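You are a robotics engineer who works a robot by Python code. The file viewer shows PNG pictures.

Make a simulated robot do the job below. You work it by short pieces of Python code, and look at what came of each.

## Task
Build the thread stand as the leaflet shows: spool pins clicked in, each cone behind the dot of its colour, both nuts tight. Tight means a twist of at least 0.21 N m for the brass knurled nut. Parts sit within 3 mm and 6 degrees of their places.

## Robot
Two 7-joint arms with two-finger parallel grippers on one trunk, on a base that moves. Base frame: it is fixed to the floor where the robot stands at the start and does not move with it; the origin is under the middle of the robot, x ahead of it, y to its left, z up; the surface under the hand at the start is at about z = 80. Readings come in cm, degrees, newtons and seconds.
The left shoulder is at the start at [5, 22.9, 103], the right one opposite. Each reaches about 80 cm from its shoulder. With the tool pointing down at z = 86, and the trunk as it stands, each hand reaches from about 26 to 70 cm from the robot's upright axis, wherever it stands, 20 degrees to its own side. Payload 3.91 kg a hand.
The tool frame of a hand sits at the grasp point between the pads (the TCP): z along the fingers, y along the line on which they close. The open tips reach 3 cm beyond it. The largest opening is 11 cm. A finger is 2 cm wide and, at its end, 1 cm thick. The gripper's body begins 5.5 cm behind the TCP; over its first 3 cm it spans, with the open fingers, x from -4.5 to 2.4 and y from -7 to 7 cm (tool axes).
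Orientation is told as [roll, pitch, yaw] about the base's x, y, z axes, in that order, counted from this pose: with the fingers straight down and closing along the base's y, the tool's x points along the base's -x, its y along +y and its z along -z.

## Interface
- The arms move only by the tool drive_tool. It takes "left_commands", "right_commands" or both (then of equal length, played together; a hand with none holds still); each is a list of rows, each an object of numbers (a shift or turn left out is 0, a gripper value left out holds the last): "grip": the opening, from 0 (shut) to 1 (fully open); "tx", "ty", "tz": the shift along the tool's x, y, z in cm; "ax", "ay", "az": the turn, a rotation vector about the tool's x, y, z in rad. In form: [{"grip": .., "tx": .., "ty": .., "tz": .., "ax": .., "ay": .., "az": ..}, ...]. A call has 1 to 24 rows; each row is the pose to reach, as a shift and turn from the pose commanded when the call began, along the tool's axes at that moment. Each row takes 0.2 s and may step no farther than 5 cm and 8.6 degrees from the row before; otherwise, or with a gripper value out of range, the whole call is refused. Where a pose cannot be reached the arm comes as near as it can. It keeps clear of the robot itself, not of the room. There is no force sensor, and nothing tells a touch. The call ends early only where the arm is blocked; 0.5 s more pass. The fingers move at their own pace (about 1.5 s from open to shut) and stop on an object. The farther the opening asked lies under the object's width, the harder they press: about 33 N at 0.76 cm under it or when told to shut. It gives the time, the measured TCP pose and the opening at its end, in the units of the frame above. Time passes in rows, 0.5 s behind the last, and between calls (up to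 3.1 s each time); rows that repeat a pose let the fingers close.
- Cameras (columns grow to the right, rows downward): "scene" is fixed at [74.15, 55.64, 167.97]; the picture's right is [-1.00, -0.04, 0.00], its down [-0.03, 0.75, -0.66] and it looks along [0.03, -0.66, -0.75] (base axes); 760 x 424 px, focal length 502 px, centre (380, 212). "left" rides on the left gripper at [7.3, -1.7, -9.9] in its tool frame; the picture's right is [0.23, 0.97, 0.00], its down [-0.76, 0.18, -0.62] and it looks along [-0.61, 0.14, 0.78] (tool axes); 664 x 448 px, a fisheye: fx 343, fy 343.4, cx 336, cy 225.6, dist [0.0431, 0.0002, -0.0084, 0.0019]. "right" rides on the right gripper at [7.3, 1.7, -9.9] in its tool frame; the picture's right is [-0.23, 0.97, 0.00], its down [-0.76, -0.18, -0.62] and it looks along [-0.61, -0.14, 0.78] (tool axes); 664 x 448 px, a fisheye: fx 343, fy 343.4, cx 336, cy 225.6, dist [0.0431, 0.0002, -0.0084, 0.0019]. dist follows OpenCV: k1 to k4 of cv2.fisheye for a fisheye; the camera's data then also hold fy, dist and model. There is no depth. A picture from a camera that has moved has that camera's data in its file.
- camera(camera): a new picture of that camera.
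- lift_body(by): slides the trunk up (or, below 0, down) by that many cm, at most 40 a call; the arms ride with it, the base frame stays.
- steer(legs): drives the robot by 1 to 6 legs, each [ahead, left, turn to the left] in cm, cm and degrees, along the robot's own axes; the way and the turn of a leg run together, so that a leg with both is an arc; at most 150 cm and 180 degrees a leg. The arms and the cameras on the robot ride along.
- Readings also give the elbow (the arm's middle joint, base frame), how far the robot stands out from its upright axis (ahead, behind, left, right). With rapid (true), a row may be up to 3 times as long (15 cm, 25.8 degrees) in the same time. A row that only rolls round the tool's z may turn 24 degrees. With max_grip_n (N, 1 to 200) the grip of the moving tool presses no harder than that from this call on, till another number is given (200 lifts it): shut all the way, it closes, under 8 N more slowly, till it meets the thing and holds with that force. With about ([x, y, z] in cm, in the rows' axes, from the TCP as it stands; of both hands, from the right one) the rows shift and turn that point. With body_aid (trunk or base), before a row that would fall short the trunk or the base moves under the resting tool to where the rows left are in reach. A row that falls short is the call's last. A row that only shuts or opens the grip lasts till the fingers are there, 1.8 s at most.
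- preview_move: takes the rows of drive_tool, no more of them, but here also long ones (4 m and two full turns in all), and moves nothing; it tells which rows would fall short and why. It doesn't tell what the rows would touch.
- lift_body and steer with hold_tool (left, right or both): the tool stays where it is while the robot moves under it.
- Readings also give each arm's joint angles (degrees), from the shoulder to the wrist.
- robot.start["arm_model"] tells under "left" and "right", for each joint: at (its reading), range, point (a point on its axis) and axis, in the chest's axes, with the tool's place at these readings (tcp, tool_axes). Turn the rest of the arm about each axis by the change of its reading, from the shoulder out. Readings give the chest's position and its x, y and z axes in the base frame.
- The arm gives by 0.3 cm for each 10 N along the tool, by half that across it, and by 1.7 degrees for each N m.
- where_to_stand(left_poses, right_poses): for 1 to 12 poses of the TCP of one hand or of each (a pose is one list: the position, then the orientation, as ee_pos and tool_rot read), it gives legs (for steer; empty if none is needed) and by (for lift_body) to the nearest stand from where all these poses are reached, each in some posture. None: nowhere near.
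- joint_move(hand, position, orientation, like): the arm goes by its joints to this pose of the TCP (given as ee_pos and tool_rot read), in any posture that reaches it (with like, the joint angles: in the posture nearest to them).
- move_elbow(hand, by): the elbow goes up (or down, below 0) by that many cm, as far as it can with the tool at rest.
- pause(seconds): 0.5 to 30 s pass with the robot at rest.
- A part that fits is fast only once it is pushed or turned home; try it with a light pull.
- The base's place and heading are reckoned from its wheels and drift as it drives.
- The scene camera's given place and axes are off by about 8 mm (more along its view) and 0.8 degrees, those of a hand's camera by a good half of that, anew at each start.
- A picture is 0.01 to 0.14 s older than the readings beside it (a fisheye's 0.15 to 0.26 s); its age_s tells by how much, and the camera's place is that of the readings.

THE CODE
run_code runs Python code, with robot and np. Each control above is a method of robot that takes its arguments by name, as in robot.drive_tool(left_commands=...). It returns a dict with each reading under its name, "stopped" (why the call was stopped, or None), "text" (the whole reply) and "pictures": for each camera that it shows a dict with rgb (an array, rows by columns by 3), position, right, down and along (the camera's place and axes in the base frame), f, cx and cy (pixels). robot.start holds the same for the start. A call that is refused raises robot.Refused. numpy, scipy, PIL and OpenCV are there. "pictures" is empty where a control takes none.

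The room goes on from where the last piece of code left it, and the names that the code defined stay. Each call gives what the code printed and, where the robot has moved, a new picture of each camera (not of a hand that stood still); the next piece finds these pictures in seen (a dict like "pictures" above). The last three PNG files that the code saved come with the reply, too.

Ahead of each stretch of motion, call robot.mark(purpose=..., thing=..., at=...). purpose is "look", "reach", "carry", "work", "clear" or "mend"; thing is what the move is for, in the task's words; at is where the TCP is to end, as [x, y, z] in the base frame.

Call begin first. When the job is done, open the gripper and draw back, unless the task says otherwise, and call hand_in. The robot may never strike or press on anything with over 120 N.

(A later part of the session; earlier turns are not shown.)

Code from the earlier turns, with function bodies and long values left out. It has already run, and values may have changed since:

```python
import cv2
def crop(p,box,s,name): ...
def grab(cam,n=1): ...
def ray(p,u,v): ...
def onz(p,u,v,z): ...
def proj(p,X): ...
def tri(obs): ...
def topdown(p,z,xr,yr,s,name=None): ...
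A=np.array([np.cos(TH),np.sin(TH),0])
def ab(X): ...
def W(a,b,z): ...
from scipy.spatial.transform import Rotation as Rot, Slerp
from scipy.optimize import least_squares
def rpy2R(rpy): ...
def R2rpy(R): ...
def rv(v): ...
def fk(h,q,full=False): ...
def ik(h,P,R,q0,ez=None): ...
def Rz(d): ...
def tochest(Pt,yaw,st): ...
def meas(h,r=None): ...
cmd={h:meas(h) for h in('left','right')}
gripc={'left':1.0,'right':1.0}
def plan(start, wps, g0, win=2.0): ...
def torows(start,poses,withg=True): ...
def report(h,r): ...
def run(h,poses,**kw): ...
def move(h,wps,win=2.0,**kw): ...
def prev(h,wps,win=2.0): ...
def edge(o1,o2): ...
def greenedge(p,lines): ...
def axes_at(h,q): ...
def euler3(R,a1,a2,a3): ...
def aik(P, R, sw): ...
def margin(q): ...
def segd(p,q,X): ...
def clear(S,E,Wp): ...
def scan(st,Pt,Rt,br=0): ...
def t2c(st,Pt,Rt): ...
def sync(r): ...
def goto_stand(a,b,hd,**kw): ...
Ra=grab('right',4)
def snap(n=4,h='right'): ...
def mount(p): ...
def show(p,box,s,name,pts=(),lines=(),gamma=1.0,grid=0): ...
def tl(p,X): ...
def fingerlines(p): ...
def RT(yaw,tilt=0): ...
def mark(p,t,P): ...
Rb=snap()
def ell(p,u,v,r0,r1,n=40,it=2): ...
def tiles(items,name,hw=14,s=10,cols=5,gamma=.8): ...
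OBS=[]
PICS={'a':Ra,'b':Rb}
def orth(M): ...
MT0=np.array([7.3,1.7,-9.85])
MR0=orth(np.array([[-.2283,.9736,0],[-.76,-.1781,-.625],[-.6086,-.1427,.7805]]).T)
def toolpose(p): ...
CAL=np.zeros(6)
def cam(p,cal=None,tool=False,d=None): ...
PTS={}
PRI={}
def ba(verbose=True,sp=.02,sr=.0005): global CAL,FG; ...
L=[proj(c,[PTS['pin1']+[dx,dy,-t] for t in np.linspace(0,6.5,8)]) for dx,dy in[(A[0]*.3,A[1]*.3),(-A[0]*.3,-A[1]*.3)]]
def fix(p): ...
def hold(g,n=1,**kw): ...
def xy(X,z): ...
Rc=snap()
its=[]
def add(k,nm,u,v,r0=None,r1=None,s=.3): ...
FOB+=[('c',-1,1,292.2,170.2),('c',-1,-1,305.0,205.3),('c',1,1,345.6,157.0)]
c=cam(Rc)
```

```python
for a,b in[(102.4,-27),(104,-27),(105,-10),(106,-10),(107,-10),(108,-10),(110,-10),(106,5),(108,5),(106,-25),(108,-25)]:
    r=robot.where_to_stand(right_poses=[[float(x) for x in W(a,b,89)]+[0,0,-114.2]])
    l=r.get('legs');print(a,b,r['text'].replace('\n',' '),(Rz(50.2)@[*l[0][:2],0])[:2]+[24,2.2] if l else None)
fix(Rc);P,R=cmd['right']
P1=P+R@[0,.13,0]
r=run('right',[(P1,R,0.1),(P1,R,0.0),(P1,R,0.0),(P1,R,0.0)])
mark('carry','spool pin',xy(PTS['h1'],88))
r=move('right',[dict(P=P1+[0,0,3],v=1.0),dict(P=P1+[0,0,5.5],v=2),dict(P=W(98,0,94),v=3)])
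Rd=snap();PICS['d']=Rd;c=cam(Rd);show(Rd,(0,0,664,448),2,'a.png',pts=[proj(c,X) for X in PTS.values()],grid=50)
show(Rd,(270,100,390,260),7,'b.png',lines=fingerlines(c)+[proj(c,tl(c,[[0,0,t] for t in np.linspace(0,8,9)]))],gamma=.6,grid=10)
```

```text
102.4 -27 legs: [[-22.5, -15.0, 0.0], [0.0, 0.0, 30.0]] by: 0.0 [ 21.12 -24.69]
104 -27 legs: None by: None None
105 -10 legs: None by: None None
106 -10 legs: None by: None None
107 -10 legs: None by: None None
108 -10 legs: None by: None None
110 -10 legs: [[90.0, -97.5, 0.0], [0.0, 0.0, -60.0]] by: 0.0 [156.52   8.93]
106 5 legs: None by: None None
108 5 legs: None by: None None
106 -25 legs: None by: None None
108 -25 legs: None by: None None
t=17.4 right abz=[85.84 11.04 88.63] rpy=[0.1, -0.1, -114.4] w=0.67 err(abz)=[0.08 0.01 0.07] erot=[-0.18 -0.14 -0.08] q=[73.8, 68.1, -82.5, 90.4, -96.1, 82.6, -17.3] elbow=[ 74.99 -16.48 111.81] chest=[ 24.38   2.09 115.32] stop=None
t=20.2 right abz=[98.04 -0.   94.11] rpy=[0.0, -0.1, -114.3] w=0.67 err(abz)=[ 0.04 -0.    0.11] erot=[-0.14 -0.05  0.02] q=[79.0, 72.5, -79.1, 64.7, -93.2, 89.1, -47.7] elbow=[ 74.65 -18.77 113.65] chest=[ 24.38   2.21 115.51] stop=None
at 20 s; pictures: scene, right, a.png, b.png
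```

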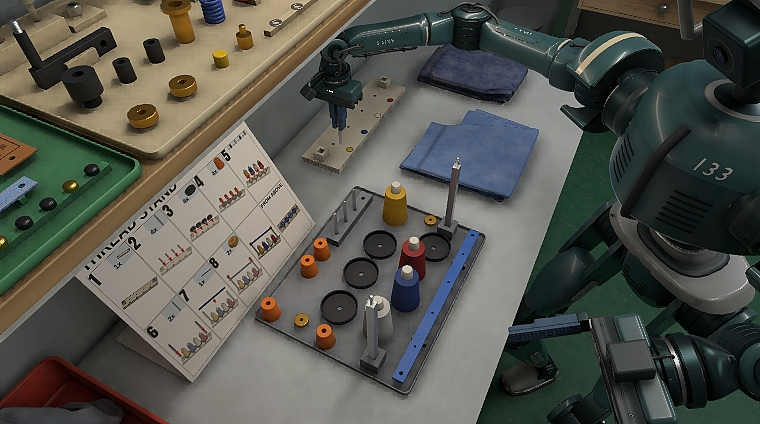

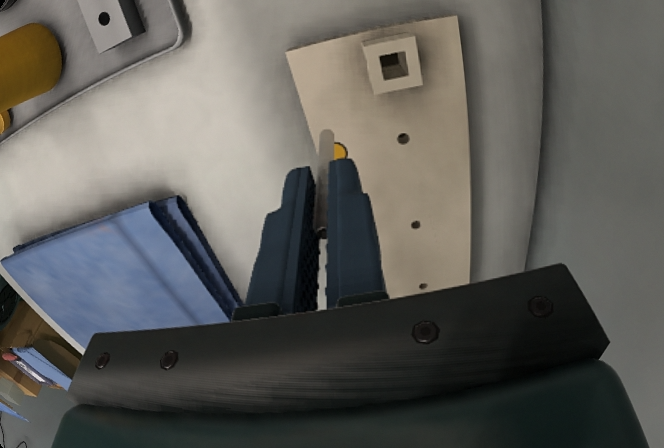

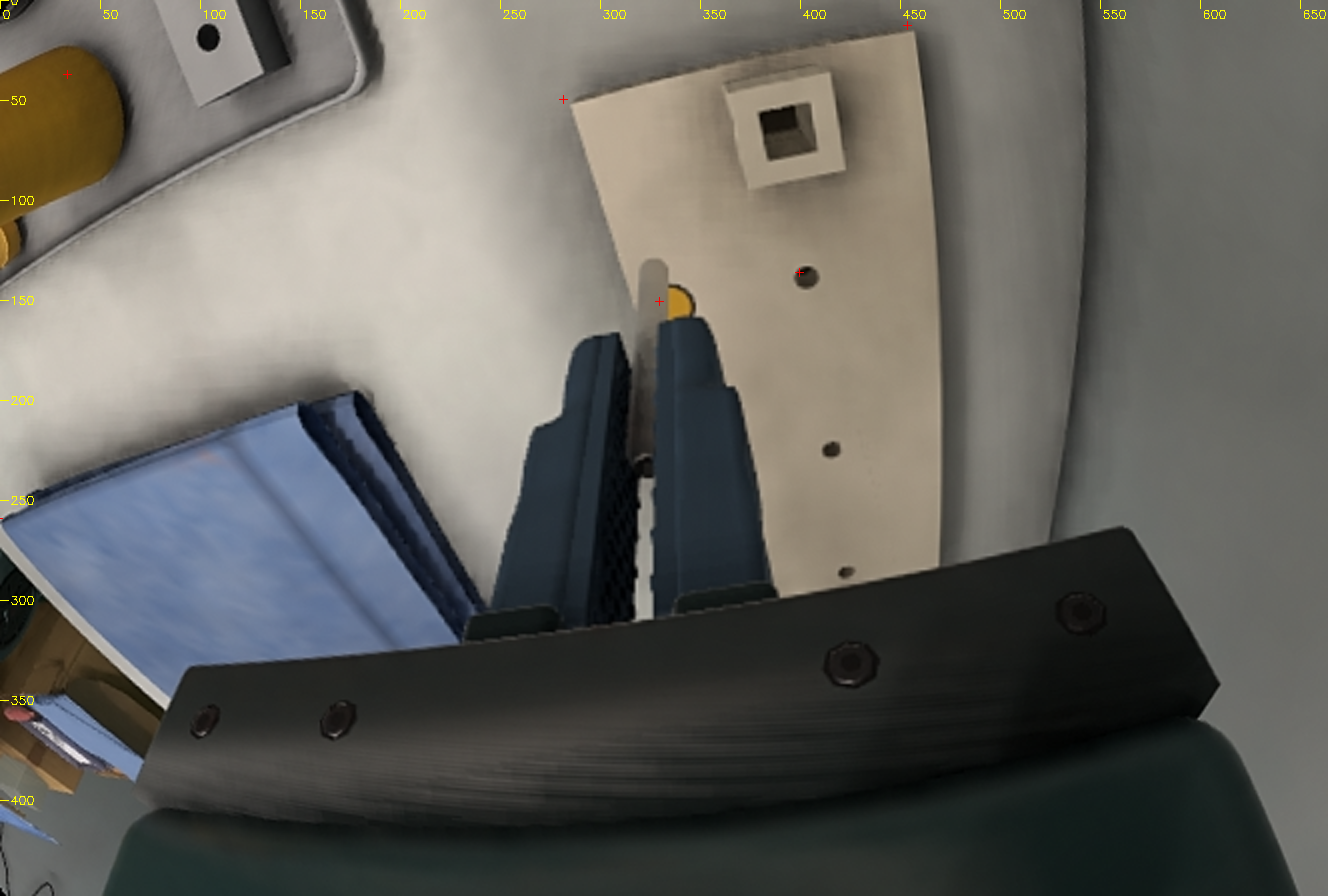

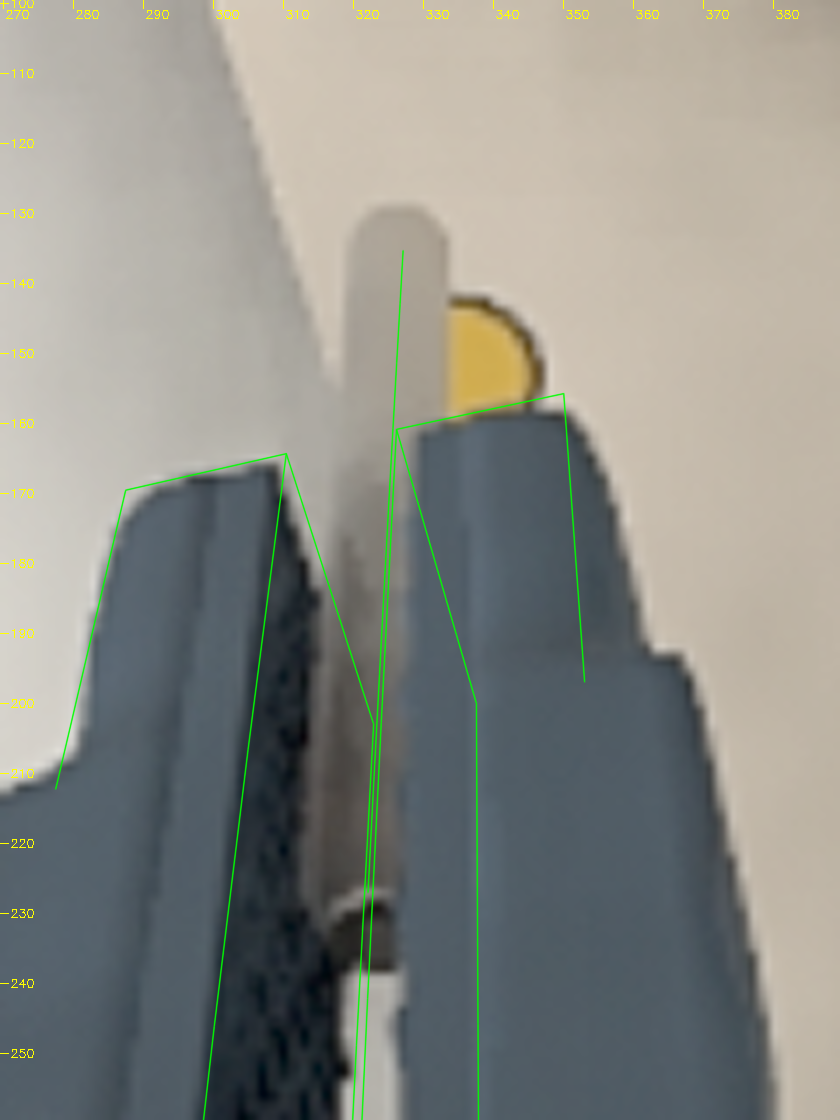

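```python
its=[]
add('d','h1',402.7,138.3,3,9);add('d','h2',415.5,224.5,2,8);add('d','h3',423,285.5,1.5,7);add('d','pc1',457.3,15.3,s=.5);add('d','pc2',285.3,51.3,s=.5);add('d','rack1',104,18.5,3,9);add('d','cloth',0.8,260.3,s=1)
add('d','ydot',337.6,151.5,s=.6)
FOB+=[('d',-1,1,309.2,165.5)]
tiles(its,'a.png');ba(sp=.04,sr=.001)
c=cam(Rd)
for nm in('h1','h2','h3'): print(nm,ab(onz(c,*[o[2] for o in OBS if o[:2]==('d',nm)][0],PTS['h1'][2])))
for p in(Ra,Rb,Rc,Rd): P,R=toolpose(p);print(ab(P-p['P']),np.degrees(Rot.from_matrix(R@p['R'].T).as_rotvec()),R2rpy(R))
show(Rd,(350,20,440,110),10,'b.png',grid=10)
```

```text
d h1 [402.88 138.37] [5.99 5.44] 0.14
d h2 [415.37 224.37] [4.67 3.71] 0.14
d h3 [422.66 285.75] [4.04 2.71] 0.14
d rack1 [103.71  18.3 ] [6.86 5.67] 0.06
cal [0.03 0.6  0.37] [ 0.01 -0.04  0.51] sd [0.06 0.06 0.08] [0.2  0.21 0.14] finger [0.97 0.06 2.99] cost 27.7
  barh [59.06 15.75 82.35] [0.21 0.12 0.22]
  barh2 [59.21 10.03 82.52] [0.3  0.09 0.23]
  cloth [55.16 -4.06 83.04] [0.37 0.12 0.28]
  d2 [76.71 20.5  81.12] [0.14 0.11 0.29]
  d4 [65.73 15.85 80.8 ] [0.14 0.09 0.18]
  h1 [102.58  -3.47  81.13] [0.07 0.11 0.17]
  pc1 [107.4    4.39  81.02] [0.07 0.1  0.17]
  pc2 [96.31  4.34 81.16] [0.06 0.07 0.13]
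  pin1 [85.82 10.96 88.69] [0.04 0.04 0.11]
  pin2 [85.88 14.99 88.79] [0.05 0.05 0.17]
  ydot [97.7  -3.56 80.99] [0.08 0.12 0.18]
[('b', 'ydot', [0.4, -0.92]), ('a', 'pc2', [-0.63, -0.11]), ('b', 'pc2', [0.27, 0.82]), ('d', 'ydot', [-1.09, 0.61]), ('a', 'f-1-1', [0.16, -0.61]), ('a', 'f1-1', [-0.16, -0.56]), ('b', 'f11', [-0.57, 0.21]), ('c', 'f-11', [-0.43, -0.75]), ('c', 'f-1-1', [0.01, 0.75])]
h1 [102.61  -3.55  81.13]
h2 [102.66 -11.59  81.13]
h3 [102.72 -19.68  81.13]
[-0.03 -0.02 -0.07] [0.17 0.01 0.05] [   0.13    0.16 -113.85]
[ 0.01 -0.01 -0.12] [0.14 0.04 0.06] [   0.01    0.01 -113.84]
[-0.11  0.04 -0.14] [0.18 0.14 0.08] [  -0.1     0.   -114.32]
[ 0.03 -0.08 -0.12] [ 0.17 -0.06  0.08] [  -0.01    0.08 -114.22]
at 20 s; pictures: a.png, b.png
```

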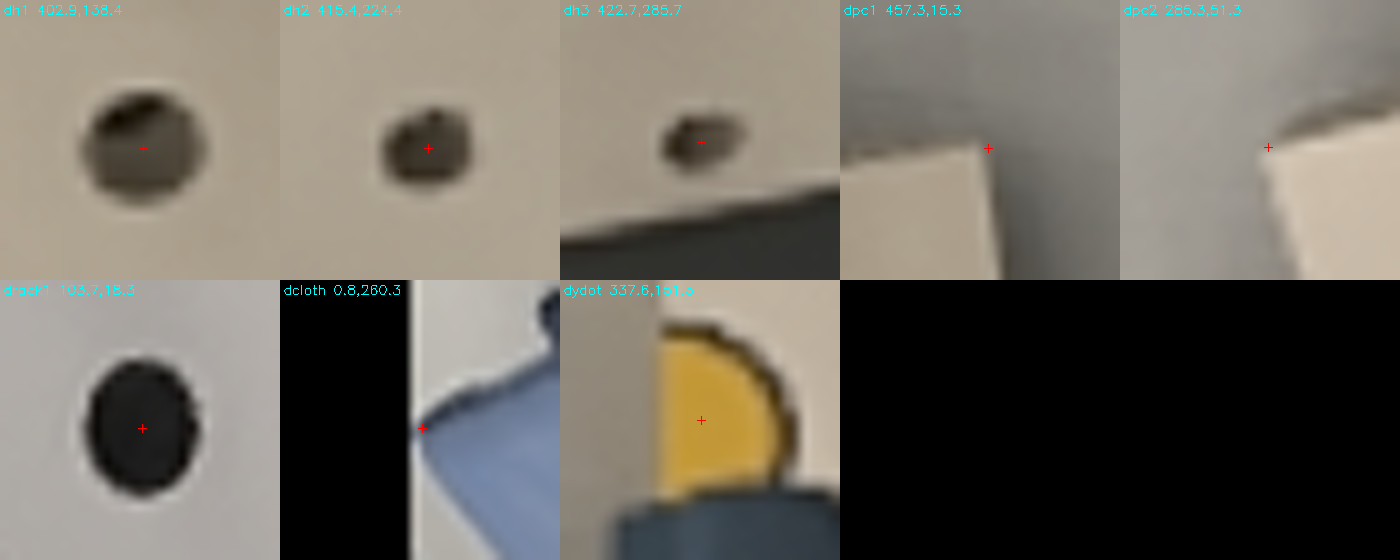

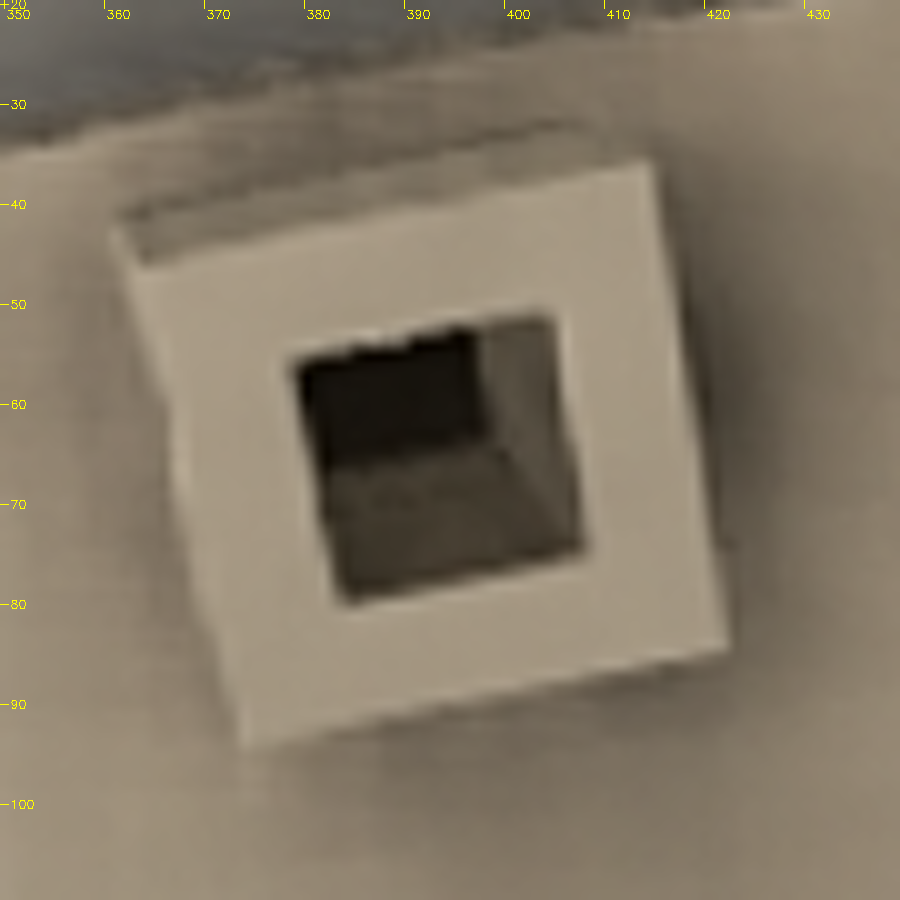

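```python
r=goto_stand(27.4,5.8,50.2,hold_tool='right');report('right',r)
Re=snap();PICS['e']=Re;c=cam(Re);its=[]
E1={}
for nm in('h1','pc1','pc2'): print(nm,proj(c,PTS[nm]))
show(Re,(0,0,664,448),2,'a.png',pts=[proj(c,X) for X in PTS.values()],grid=50)
S3=grab('scene',4);crop(S3,(480,100,760,424),3,'b.png')
```

```text
stand [25.53  3.81] 50.2 stopped in leg 1: the robot was blocked (the scanner: something stands in the base's way); the commanded pose is now the measured one
t=23.1 right abz=[97.88 -0.09 94.24] rpy=[0.1, -0.1, -114.5] w=0.67 err(abz)=[0. 0. 0.] erot=[0. 0. 0.] q=[78.1, 76.4, -78.9, 70.1, -92.5, 88.7, -46.2] elbow=[ 74.89 -19.48 114.06] chest=[ 25.68   3.66 115.53] stop=stopped in leg 1: the robot was blocked (the scanner: something stands in the base's way); the commanded pose is now the measured one
h1 [403.83 135.15]
pc1 [457.64  12.66]
pc2 [286.52  48.76]
at 23 s; pictures: scene, left, a.png, b.png
```

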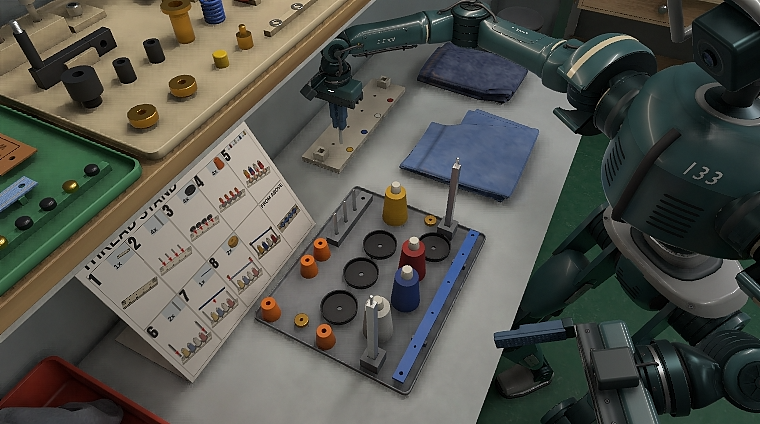

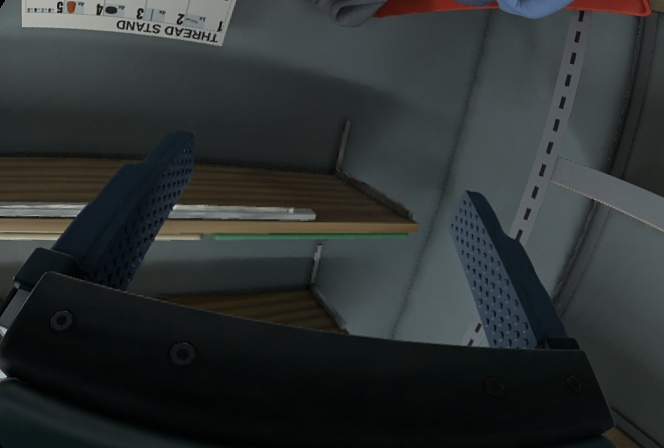

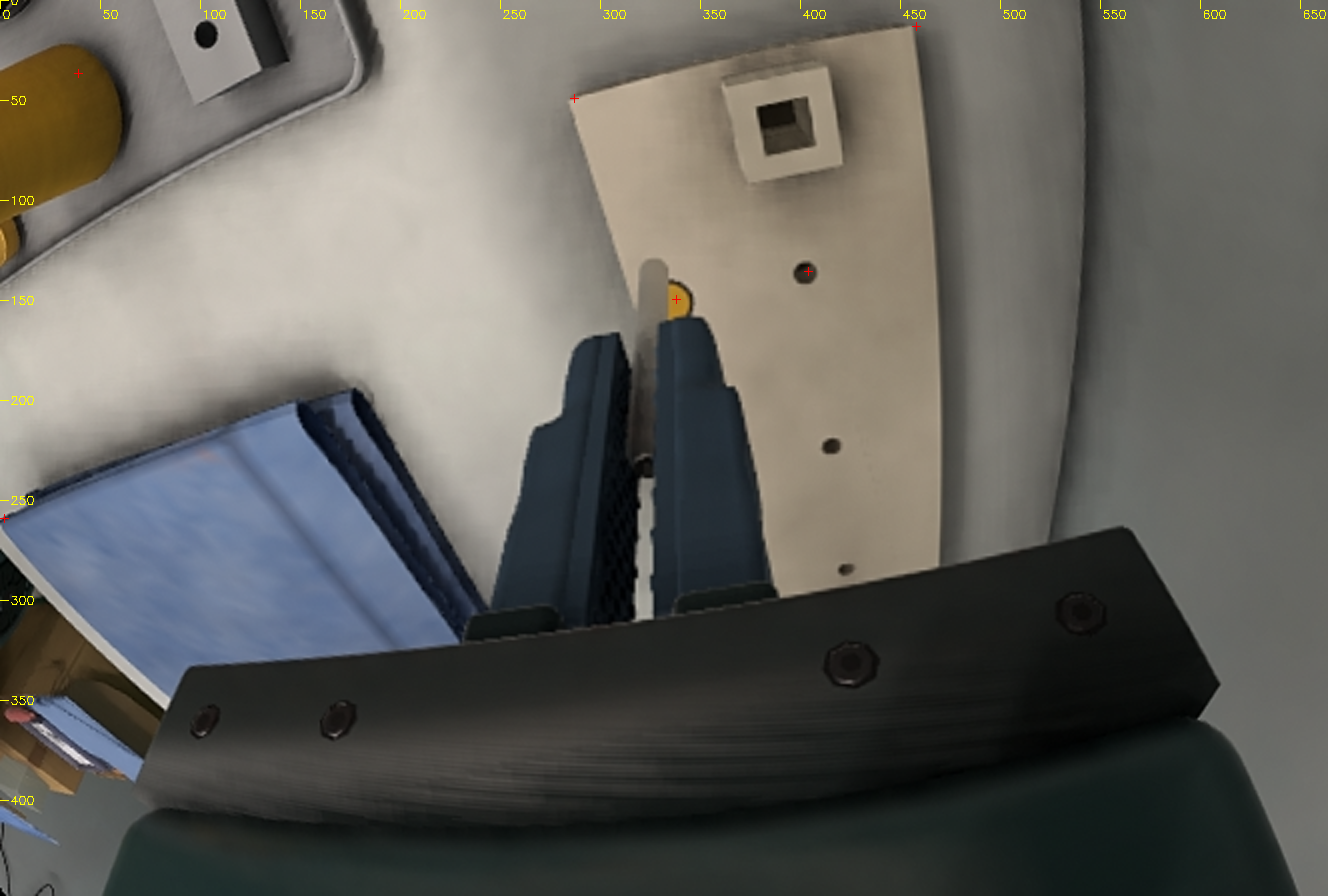

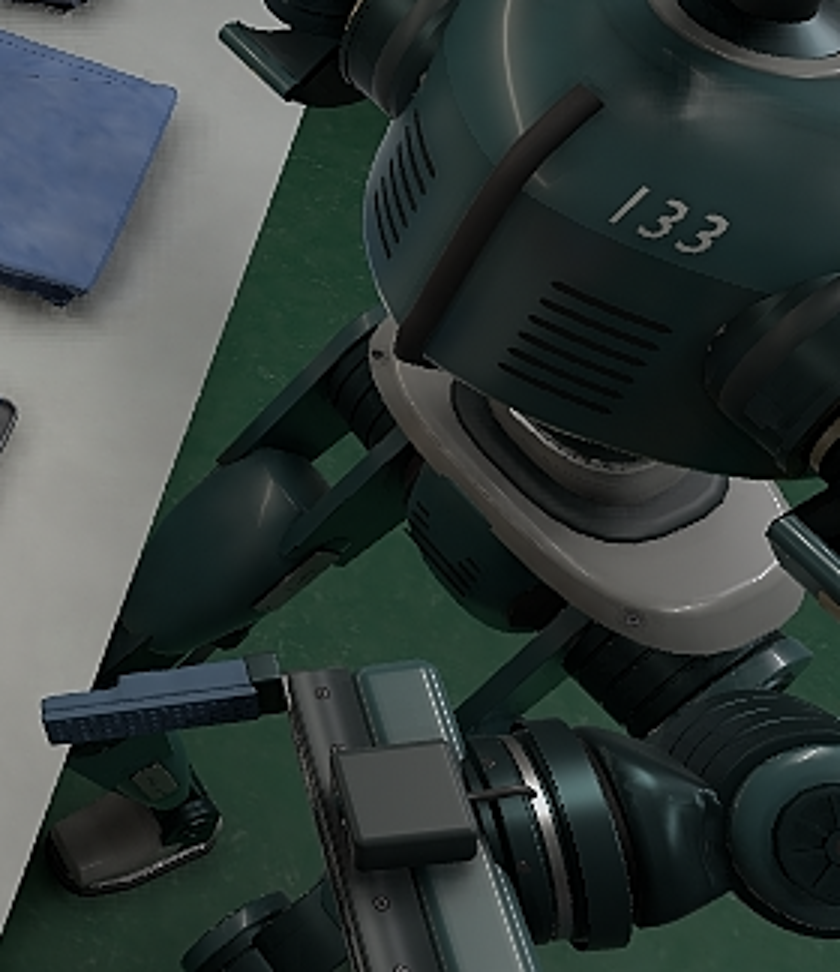

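```python
its=[]
add('b','rack1',338.3,103.2,s=.7);add('c','rack1',327.0,150.3,s=.7)
OBS[:]=[o for o in OBS if o[:2]!=('d','ydot')]
add('d','pc1',456.6,14.6,s=.5);add('d','pc2',284.7,51.8,s=.5)
add('e','h1',402,136,3,9);add('e','h2',415.5,222.5,2,8);add('e','h3',423,284.5,1.5,7);add('e','rack1',102.5,17,3,9)
e_obs=[o for o in OBS if o[0]=='e'];OBS[:]=[o for o in OBS if o[0]!='e']
ba(sp=.04,sr=.001)
c=cam(Re)
for o in e_obs: print(o[1],ab(onz(c,*o[2],PTS['rack1' if o[1]=='rack1' else 'h1'][2])))
OBS+=[('e',o[1]+'_1',o[2],o[3]) for o in e_obs]
H1=onz(c,*e_obs[0][2],PTS['h1'][2])
fix(Re)
r=move('right',[dict(P=xy(H1,91.5),R=RT(-90),v=2),dict(P=xy(H1,90.1),v=1)])
Rf=snap();PICS['f']=Rf;c=cam(Rf);print(ab(c['P']))
def circ(X,r,R=np.eye(3)): return np.array([np.asarray(X)+r*(np.cos(t)*R[:,0]+np.sin(t)*R[:,1]) for t in np.linspace(0,2*np.pi,41)])
show(Rf,(0,0,664,448),2,'a.png',grid=50)
show(Rf,(295,100,365,170),12,'b.png',lines=[proj(c,circ(H1,.42)),(proj(c,circ(tl(c,[0,0,8.0]),.4)),(255,0,0))],grid=10)
```

```text
e h1 [402.15 136.21] [5.9  5.36] 0.09
e h2 [415.28 222.7 ] [4.71 3.9 ] 0.1
e h3 [422.61 284.28] [3.97 2.8 ] 0.09
e rack1 [102.59  16.88] [6.82 5.72] 0.05
cal [0.04 0.59 0.38] [-0.01 -0.09  0.51] sd [0.06 0.06 0.08] [0.2  0.21 0.14] finger [0.97 0.06 2.99] cost 20.7
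  barh [59.11 15.74 82.37] [0.2  0.12 0.22]
  barh2 [59.23 10.03 82.53] [0.29 0.09 0.22]
  cloth [55.15 -4.07 83.03] [0.37 0.12 0.28]
  d2 [76.72 20.48 81.13] [0.14 0.11 0.28]
  d4 [65.76 15.84 80.82] [0.14 0.09 0.18]
  h1 [102.58  -3.48  81.14] [0.07 0.1  0.16]
  pc1 [107.34   4.43  81.12] [0.07 0.09 0.17]
  pc2 [96.29  4.33 81.2 ] [0.06 0.07 0.13]
  pin1 [85.81 10.96 88.72] [0.04 0.04 0.11]
  pin2 [85.87 14.98 88.79] [0.05 0.05 0.16]
  rack1 [85.75 10.92 82.12] [0.06 0.06 0.12]
  ydot [97.48 -3.25 81.5 ] [0.07 0.14 0.19]
[('a', 'pc2', [-0.55, 0.21]), ('b', 'pc2', [0.21, 0.87]), ('a', 'f-1-1', [0.17, -0.59]), ('a', 'f1-1', [-0.18, -0.6]), ('b', 'f11', [-0.57, 0.21]), ('c', 'f-11', [-0.43, -0.74]), ('c', 'f-1-1', [0.02, 0.75])]
h1 [102.45  -3.53  81.14]
h2 [102.51 -11.65  81.14]
h3 [102.55 -19.79  81.14]
rack1 [85.52 11.   82.12]
t=24.8 right abz=[102.58  -3.67  90.08] rpy=[0.1, -0.1, -114.5] w=0.67 err(abz)=[ 0.13 -0.15 -0.02] erot=[-0.13 -0.05 -0.3 ] q=[74.1, 70.8, -79.2, 51.0, -91.4, 83.5, -59.9] elbow=[ 75.87 -16.76 112.6 ] chest=[ 25.69   3.66 115.53] stop=None
[102.54  -3.64  89.94]
at 25 s; pictures: scene, right, a.png, b.png
```

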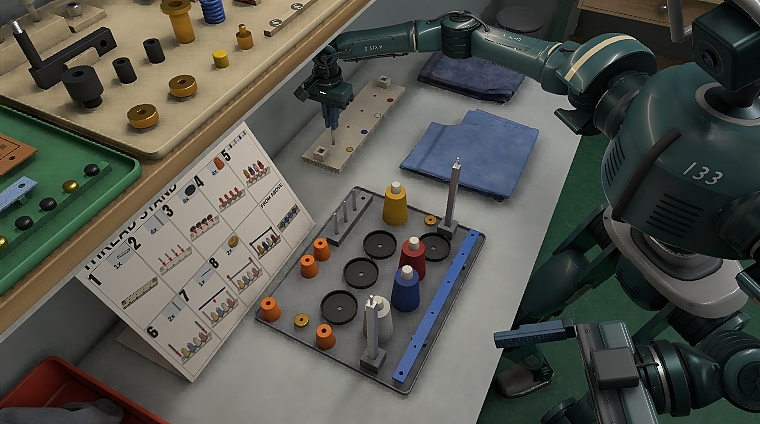

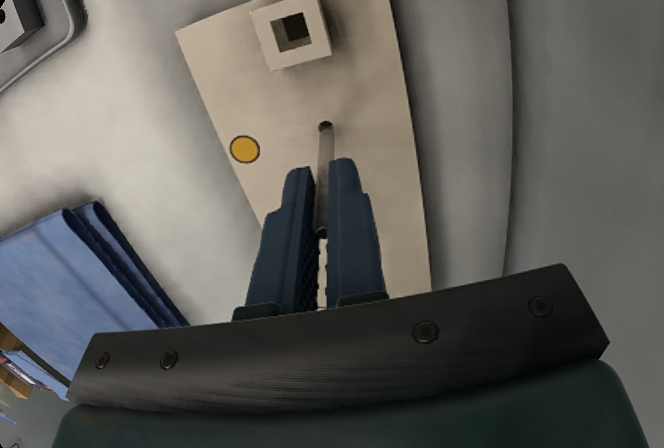

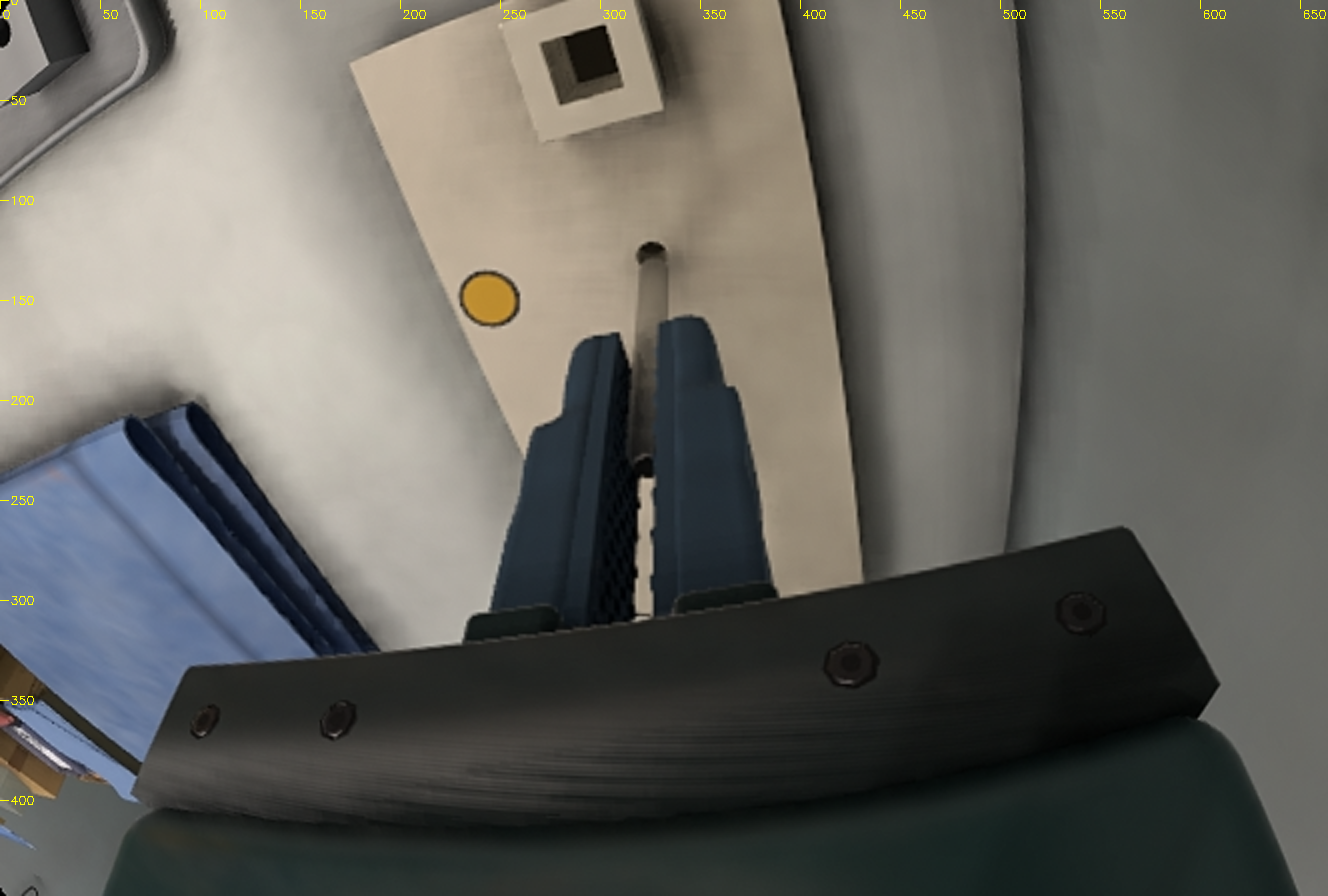

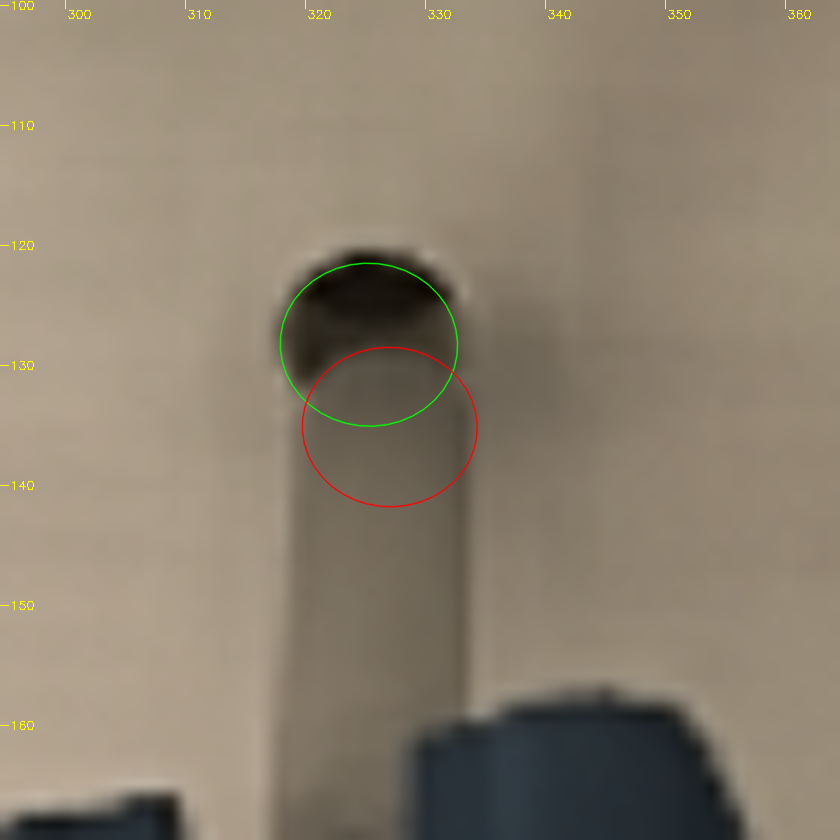

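```python
for k in'abcd':PICS[k]['ep']=0
for k in'ef':PICS[k]['ep']=1
EP=1
OBS[:]=[(k,n[:-2] if n.endswith('_1') else n,c,s) for k,n,c,s in OBS]
def corner(p,u,v,w=4):
    g=cv2.cvtColor(p['rgb'],cv2.COLOR_RGB2GRAY).astype(np.float32)
    return cv2.cornerSubPix(g,np.float32([[[u,v]]]),(w,w),(-1,-1),(3,50,.001))[0,0].astype(float)
its=[]
add('f','ydot',244.5,149,10,18);add('f','h1',325.3,127.2,s=.4)
for k,nm,u,v in[('f','pc2',175.5,31.5),('e','pc2',284.5,49.5),('d','pc2',284.7,51.8),('e','pc1',456.5,12.5),('d','pc1',456.6,14.6),
   ('d','s1a',378.3,55.3),('d','s1b',404.7,50.5),('d','s1c',408,74.8),('d','s1d',383.5,80.2),
   ('e','s1a',377.5,53),('e','s1b',403.7,48),('e','s1c',407,72.5),('e','s1d',382.5,77.5),
   ('f','s1a',270,20.5),('f','s1b',302,12),('f','s1c',311.5,43),('f','s1d',279.5,52),
   ('b','s1a',556.5,172.5),('b','s1b',573.7,168.5),('b','s1c',571.3,184),('b','s1d',554,187.5)][:-4]:
    add(k,nm,*corner(PICS[k],u,v),s=.35)
tiles(its,'a.png',hw=10,s=11,cols=6)
def ba(verbose=True,sp=.02,sr=.0005,only=None):
    global CAL,FG,EPT
    ks=sorted({o[0] for o in OBS});names=sorted({o[1] for o in OBS if sum(x[1]==o[1] for x in OBS)>1})
    eps=sorted({PICS[k]['ep'] for k in ks}-{EP})
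    X0=[PTS[n] if n in PTS else tri([(cam(PICS[k]),*c) for k,nm,c,s in OBS if nm==n])[0] for n in names];C0=W(100,-10,0)
    o1=9+6*len(ks);o=o1+3*len(eps)
    def f(x,det=False):
        cal=x[:6];fg=x[6:9];D=x[9:o1].reshape(-1,6);E=dict(zip(eps,x[o1:o].reshape(-1,3)));X=dict(zip(names,x[o:].reshape(-1,3)))
        e=[];lab=[]
        for i,k in enumerate(ks):
            ob=[q for q in OBS if q[0]==k and q[1] in X]
            if not ob: continue
            Y=np.array([X[q[1]] for q in ob]);ep=PICS[k]['ep']
            if ep in E: Y=(Y-C0)@Rz(E[ep][2]).T+C0+[E[ep][0],E[ep][1],0]
            uv=proj(cam(PICS[k],cal,d=D[i]),Y)
            for q,w in zip(ob,uv): e.append((w-q[2])/q[3]);lab.append((k,q[1],q[3]))
        ct=cam(Ra,cal,tool=True);uv=proj(ct,[[sx*fg[0],sd*(PICS[k]['w']/2+fg[1]),fg[2]] for k,sd,sx,u,v in FOB])
        for (k,sd,sx,u,v),w in zip(FOB,uv): e.append((w-[u,v])/.6);lab.append((k,f'f{sd}{sx}',.6))
        if det: return [(l[0],l[1],(ee*l[2]).round(2).tolist()) for l,ee in zip(lab,e)]
        ex=[(X[n][2]-z)/s for n,(z,s) in PRI.items() if n in X]
        for grp in LEVEL:
            zz=np.array([X[n][2] for n in grp if n in X])
            if len(zz): ex+=list((zz-zz.mean())/.02)
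        return np.concatenate(e+[cal[:3]/.35,cal[3:]/.006,(fg-[1,0,3])/[.06,.04,.06],(D/([sp]*3+[sr]*3)).ravel(),x[o1:o]/.6,ex])
    s=least_squares(f,np.concatenate([CAL,[1,0,3],np.zeros(o-9),np.ravel(X0)]),loss='soft_l1',f_scale=2,x_scale='jac')
    sd=np.sqrt(np.diag(np.linalg.inv(s.jac.T@s.jac)));CAL=s.x[:6];FG=s.x[6:9];EPT=dict(zip(eps,s.x[o1:o].reshape(-1,3)))
    print('cal',CAL[:3],np.degrees(CAL[3:]),'sd',sd[:3],np.degrees(sd[3:6]),'finger',FG,'cost',round(s.cost,1),'ep',EPT)
    for i,n in enumerate(names):
        PTS[n]=s.x[o+3*i:o+3*i+3]
        if verbose and(only is None or n in only): print(' ',n,ab(PTS[n]),sd[o+3*i:o+3*i+3])
    if verbose: print([d for d in f(s.x,True) if max(map(abs,d[2]))>.7])
    return dict(zip(ks,s.x[9:o1].reshape(-1,6)))
LEVEL=[['h1','h2','h3','h4','pc1','pc2','ydot'],['s1a','s1b','s1c','s1d'],['pin1','pin2','pin3','pin4'],['barh','barh2']]
for sp,sr in((.003,.0001),(.02,.0003),(.05,.001)):
    D=ba(sp=sp,sr=sr,only=['h1','h2','h3','s1a','s1c','pin1','pin2','rack1']);print({k:v[:3] for k,v in D.items()})
```

```text
f ydot [244.32 148.95] [15.65 13.86] 0.11
cal [0.08 0.7  0.42] [ 0.39 -0.29  0.66] sd [0.04 0.03 0.08] [0.1  0.1  0.07] finger [0.97 0.06 2.99] cost 101.0 ep {0: array([ 0.12, -0.13,  0.02])}
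  h1 [102.39  -3.57  80.98] [0.03 0.04 0.09]
  h2 [102.42 -11.77  81.  ] [0.05 0.05 0.09]
  h3 [102.45 -19.98  81.  ] [0.06 0.08 0.09]
  pin1 [85.65 11.08 88.86] [0.04 0.05 0.11]
  pin2 [85.68 15.07 88.89] [0.04 0.04 0.11]
  rack1 [85.51 10.97 82.14] [0.04 0.04 0.1 ]
  s1a [101.65   3.05  83.19] [0.03 0.03 0.1 ]
  s1c [103.17   1.56  83.18] [0.03 0.03 0.1 ]
[('a', 'h1', [0.83, 0.95]), ('a', 'ydot', [-0.31, 1.47]), ('a', 'pin1', [-0.38, -0.98]), ('a', 'pc1', [1.51, 0.6]), ('a', 'pc2', [-0.55, 0.71]), ('b', 'd4', [0.15, 0.83]), ('b', 'pin1', [-0.05, 1.05]), ('b', 'pin2', [-0.99, 1.04]), ('b', 'pc1', [0.44, 0.76]), ('b', 'pc2', [-0.15, 1.14]), ('c', 'pin1', [1.3, -0.19]), ('c', 'd4', [0.71, -0.63]), ('c', 'pc1', [1.18, -0.48]), ('c', 'pc2', [0.24, -1.68]), ('c', 'rack1', [1.02, -0.96]), ('d', 'rack1', [-0.82, 0.02]), ('d', 'cloth', [-0.24, -0.97]), ('e', 'h1', [-0.05, -0.84]), ('a', 'f-1-1', [0.46, -0.86]), ('b', 'f11', [-0.73, 0.27]), ('c', 'f-11', [-0.58, -0.73])]
{'a': array([-0.,  0.,  0.]), 'b': array([-0.01, -0.  ,  0.  ]), 'c': array([ 0.,  0., -0.]), 'd': array([0., 0., 0.]), 'e': array([ 0.,  0., -0.]), 'f': array([-0., -0.,  0.])}
cal [0.05 0.61 0.39] [ 0.03 -0.14  0.63] sd [0.04 0.04 0.08] [0.13 0.14 0.1 ] finger [0.96 0.06 2.99] cost 52.4 ep {0: array([ 0.12, -0.1 ,  0.02])}
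  h1 [102.44  -3.5   81.12] [0.04 0.04 0.1 ]
  h2 [102.48 -11.61  81.12] [0.05 0.07 0.1 ]
  h3 [102.52 -19.74  81.12] [0.07 0.1  0.1 ]
  pin1 [85.68 11.01 88.72] [0.05 0.05 0.1 ]
  pin2 [85.73 15.01 88.72] [0.05 0.05 0.1 ]
  rack1 [85.61 10.98 82.14] [0.05 0.05 0.1 ]
  s1a [101.68   3.09  83.31] [0.03 0.03 0.12]
  s1c [103.2    1.6   83.31] [0.03 0.04 0.12]
[('a', 'ydot', [-0.42, 1.05]), ('a', 'pc1', [0.8, 0.18]), ('b', 'pc2', [0.22, 0.82]), ('a', 'f1-1', [-0.12, -0.8]), ('c', 'f-1-1', [0.06, 0.74])]
{'a': array([-0.03,  0.  ,  0.04]), 'b': array([-0.02, -0.03,  0.01]), 'c': array([ 0.12, -0.01, -0.04]), 'd': array([0.  , 0.04, 0.02]), 'e': array([ 0.01, -0.01, -0.06]), 'f': array([-0.01,  0.01,  0.  ])}
cal [0.03 0.56 0.36] [-0.16 -0.    0.49] sd [0.05 0.05 0.08] [0.16 0.19 0.13] finger [0.96 0.06 2.99] cost 28.7 ep {0: array([ 0.13, -0.06,  0.01])}
  h1 [102.47  -3.45  81.19] [0.06 0.07 0.13]
  h2 [102.53 -11.5   81.19] [0.07 0.1  0.13]
  h3 [102.58 -19.57  81.19] [0.1  0.15 0.13]
  pin1 [85.67 10.95 88.7 ] [0.08 0.07 0.11]
  pin2 [85.72 14.96 88.7 ] [0.08 0.08 0.12]
  rack1 [85.64 10.95 82.15] [0.08 0.07 0.13]
  s1a [101.69   3.12  83.4 ] [0.05 0.05 0.14]
  s1c [103.2    1.65  83.39] [0.05 0.06 0.14]
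[('b', 'pc2', [0.28, 0.88]), ('a', 'f1-1', [-0.26, -0.73]), ('c', 'f-11', [-0.39, -0.72]), ('c', 'f-1-1', [0.03, 0.77])]
{'a': array([-0.07, -0.01,  0.07]), 'b': array([-0.04, -0.04,  0.02]), 'c': array([ 0.14, -0.01, -0.05]), 'd': array([0.01, 0.07, 0.02]), 'e': array([-0.  , -0.03, -0.11]), 'f': array([0.  , 0.03, 0.02])}
at 25 s; pictures: a.png
```

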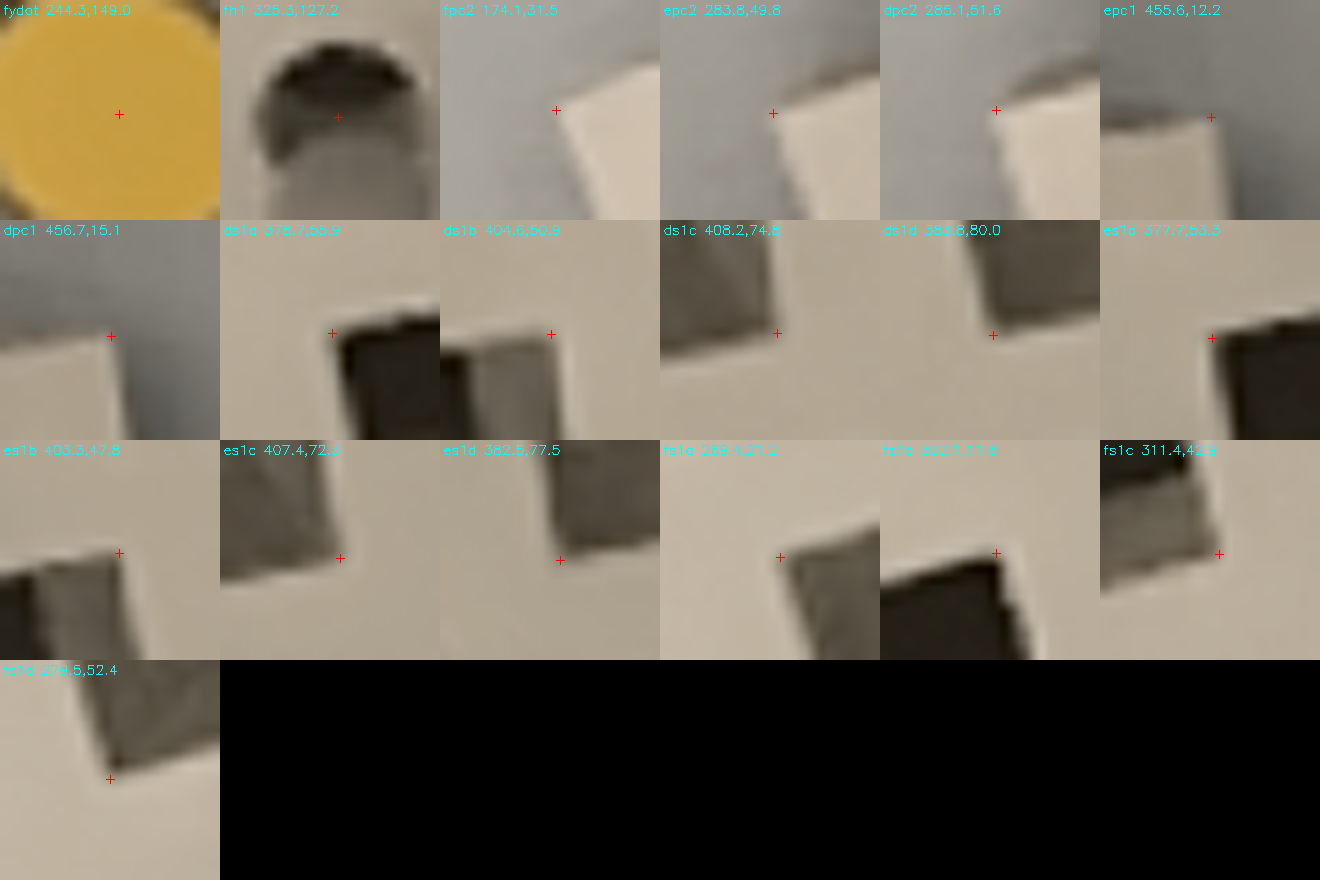

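```python
def toolpose(p):
    if 'tP2' not in p:
        C=orth(np.stack([p['right'],p['down'],p['along']],1));R=C@MR0.T;P=np.array(p['position'])-R@MT0
        Rr=p['R'];p['tR']=R;p['tP2']=(P+p['P']+.1*Rr[:,2])/2
    return p['tP2'],p['tR']
D=ba(sp=.04,sr=.0007,only=['h1','h2','h3','s1a','s1c','pin1','pin2','rack1'])
def step(d,n=2,g=None,**kw):
    P,R=cmd['right'];g=gripc['right'] if g is None else g
    return run('right',[(P+W(*d)*(i+1)/n,R,g) for i in range(n)],**kw)
P,R=cmd['right'];P1=P+W(-.04,.17,-.2)
r=run('right',[(P1,R,0)]+[(P1+[0,0,-.25*i],R,0) for i in range(1,5)])
Rg=snap();c=cam(Rg);show(Rg,(295,100,365,170),12,'b.png',lines=[(proj(c,circ(tl(c,[0,-.04,8.0]),.4)),(255,0,0))],grid=10)
```

```text
cal [0.04 0.56 0.37] [-0.14 -0.06  0.49] sd [0.05 0.04 0.08] [0.15 0.17 0.12] finger [0.97 0.06 2.99] cost 32.3 ep {0: array([ 0.14, -0.04,  0.01])}
  h1 [102.46  -3.45  81.23] [0.05 0.06 0.12]
  h2 [102.52 -11.5   81.23] [0.07 0.09 0.12]
  h3 [102.57 -19.57  81.23] [0.09 0.13 0.12]
  pin1 [85.7  10.94 88.73] [0.07 0.07 0.11]
  pin2 [85.74 14.94 88.73] [0.07 0.07 0.11]
  rack1 [85.66 10.93 82.2 ] [0.07 0.07 0.12]
  s1a [101.69   3.11  83.41] [0.04 0.05 0.14]
  s1c [103.2    1.64  83.4 ] [0.04 0.05 0.14]
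[('b', 'pc2', [0.25, 0.84]), ('a', 'f1-1', [-0.25, -0.71]), ('c', 'f-11', [-0.4, -0.73]), ('c', 'f-1-1', [0.03, 0.76])]
t=26.0 right abz=[102.51  -3.33  89.28] rpy=[0.4, 0.0, -114.5] w=0.67 err(abz)=[0.1  0.03 0.38] erot=[-0.16 -0.36 -0.3 ] q=[72.9, 70.6, -79.3, 51.2, -91.1, 81.9, -59.4] elbow=[ 75.63 -16.27 111.86] chest=[ 25.62   3.66 115.54] stop=None
at 26 s; pictures: scene, right, b.png
```

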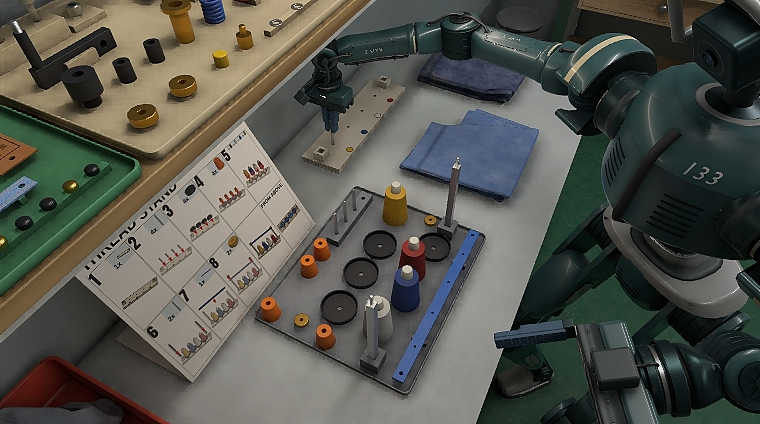

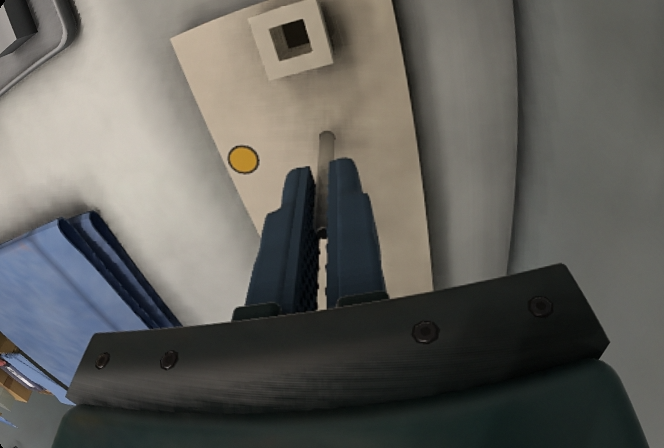

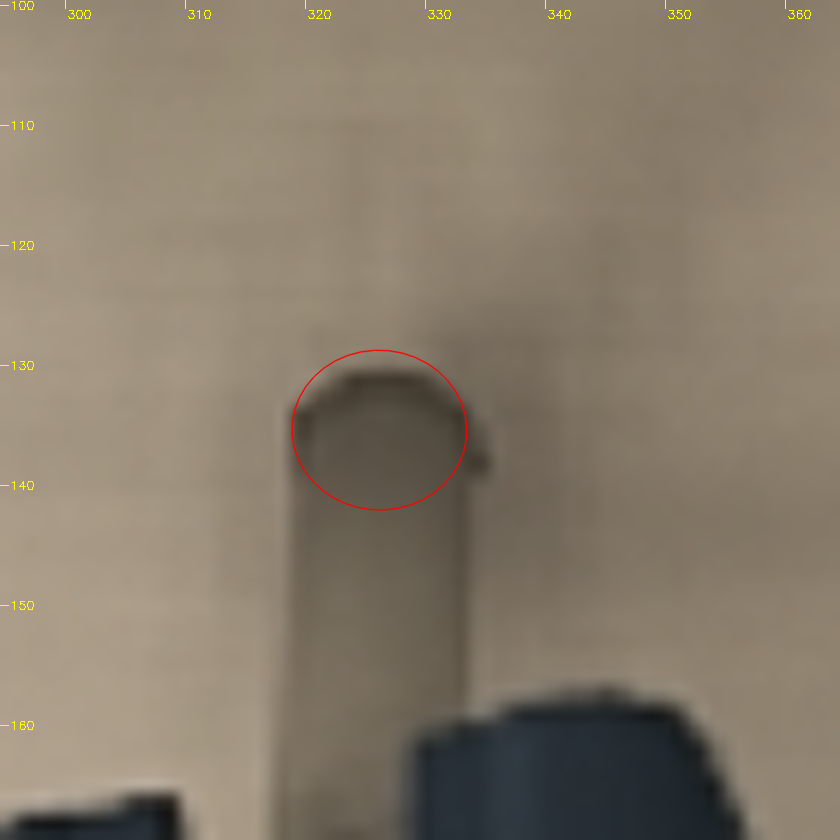

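```python
mark('work','spool pin',xy(H1,88.3))
P,R=cmd['right'];P1=P+W(.06,-.08,0)
r=run('right',[(P1+[0,0,-.15*i],R,0) for i in range(1,5)])
Rg=snap();c=cam(Rg);show(Rg,(290,110,360,250),7,'b.png',lines=[(proj(c,circ(tl(c,[0,-.04,8.0]),.4)),(255,0,0))],grid=10)
print(ab(onz(c,*ell(Rg,243,165,10,18)[0],81.23)),ab(PTS['ydot']))
```

```text
t=27.2 right abz=[102.46  -3.41  88.97] rpy=[0.4, 0.3, -114.5] w=0.67 err(abz)=[-0.01  0.03  0.67] erot=[ 0.11 -0.49 -0.3 ] q=[72.4, 70.4, -79.2, 50.6, -90.7, 81.5, -59.9] elbow=[ 75.67 -16.58 112.29] chest=[ 25.61   3.68 115.47] stop=None
[97.45 -3.53 81.23] [97.48 -3.47 81.25]
at 27 s; pictures: scene, b.png
```

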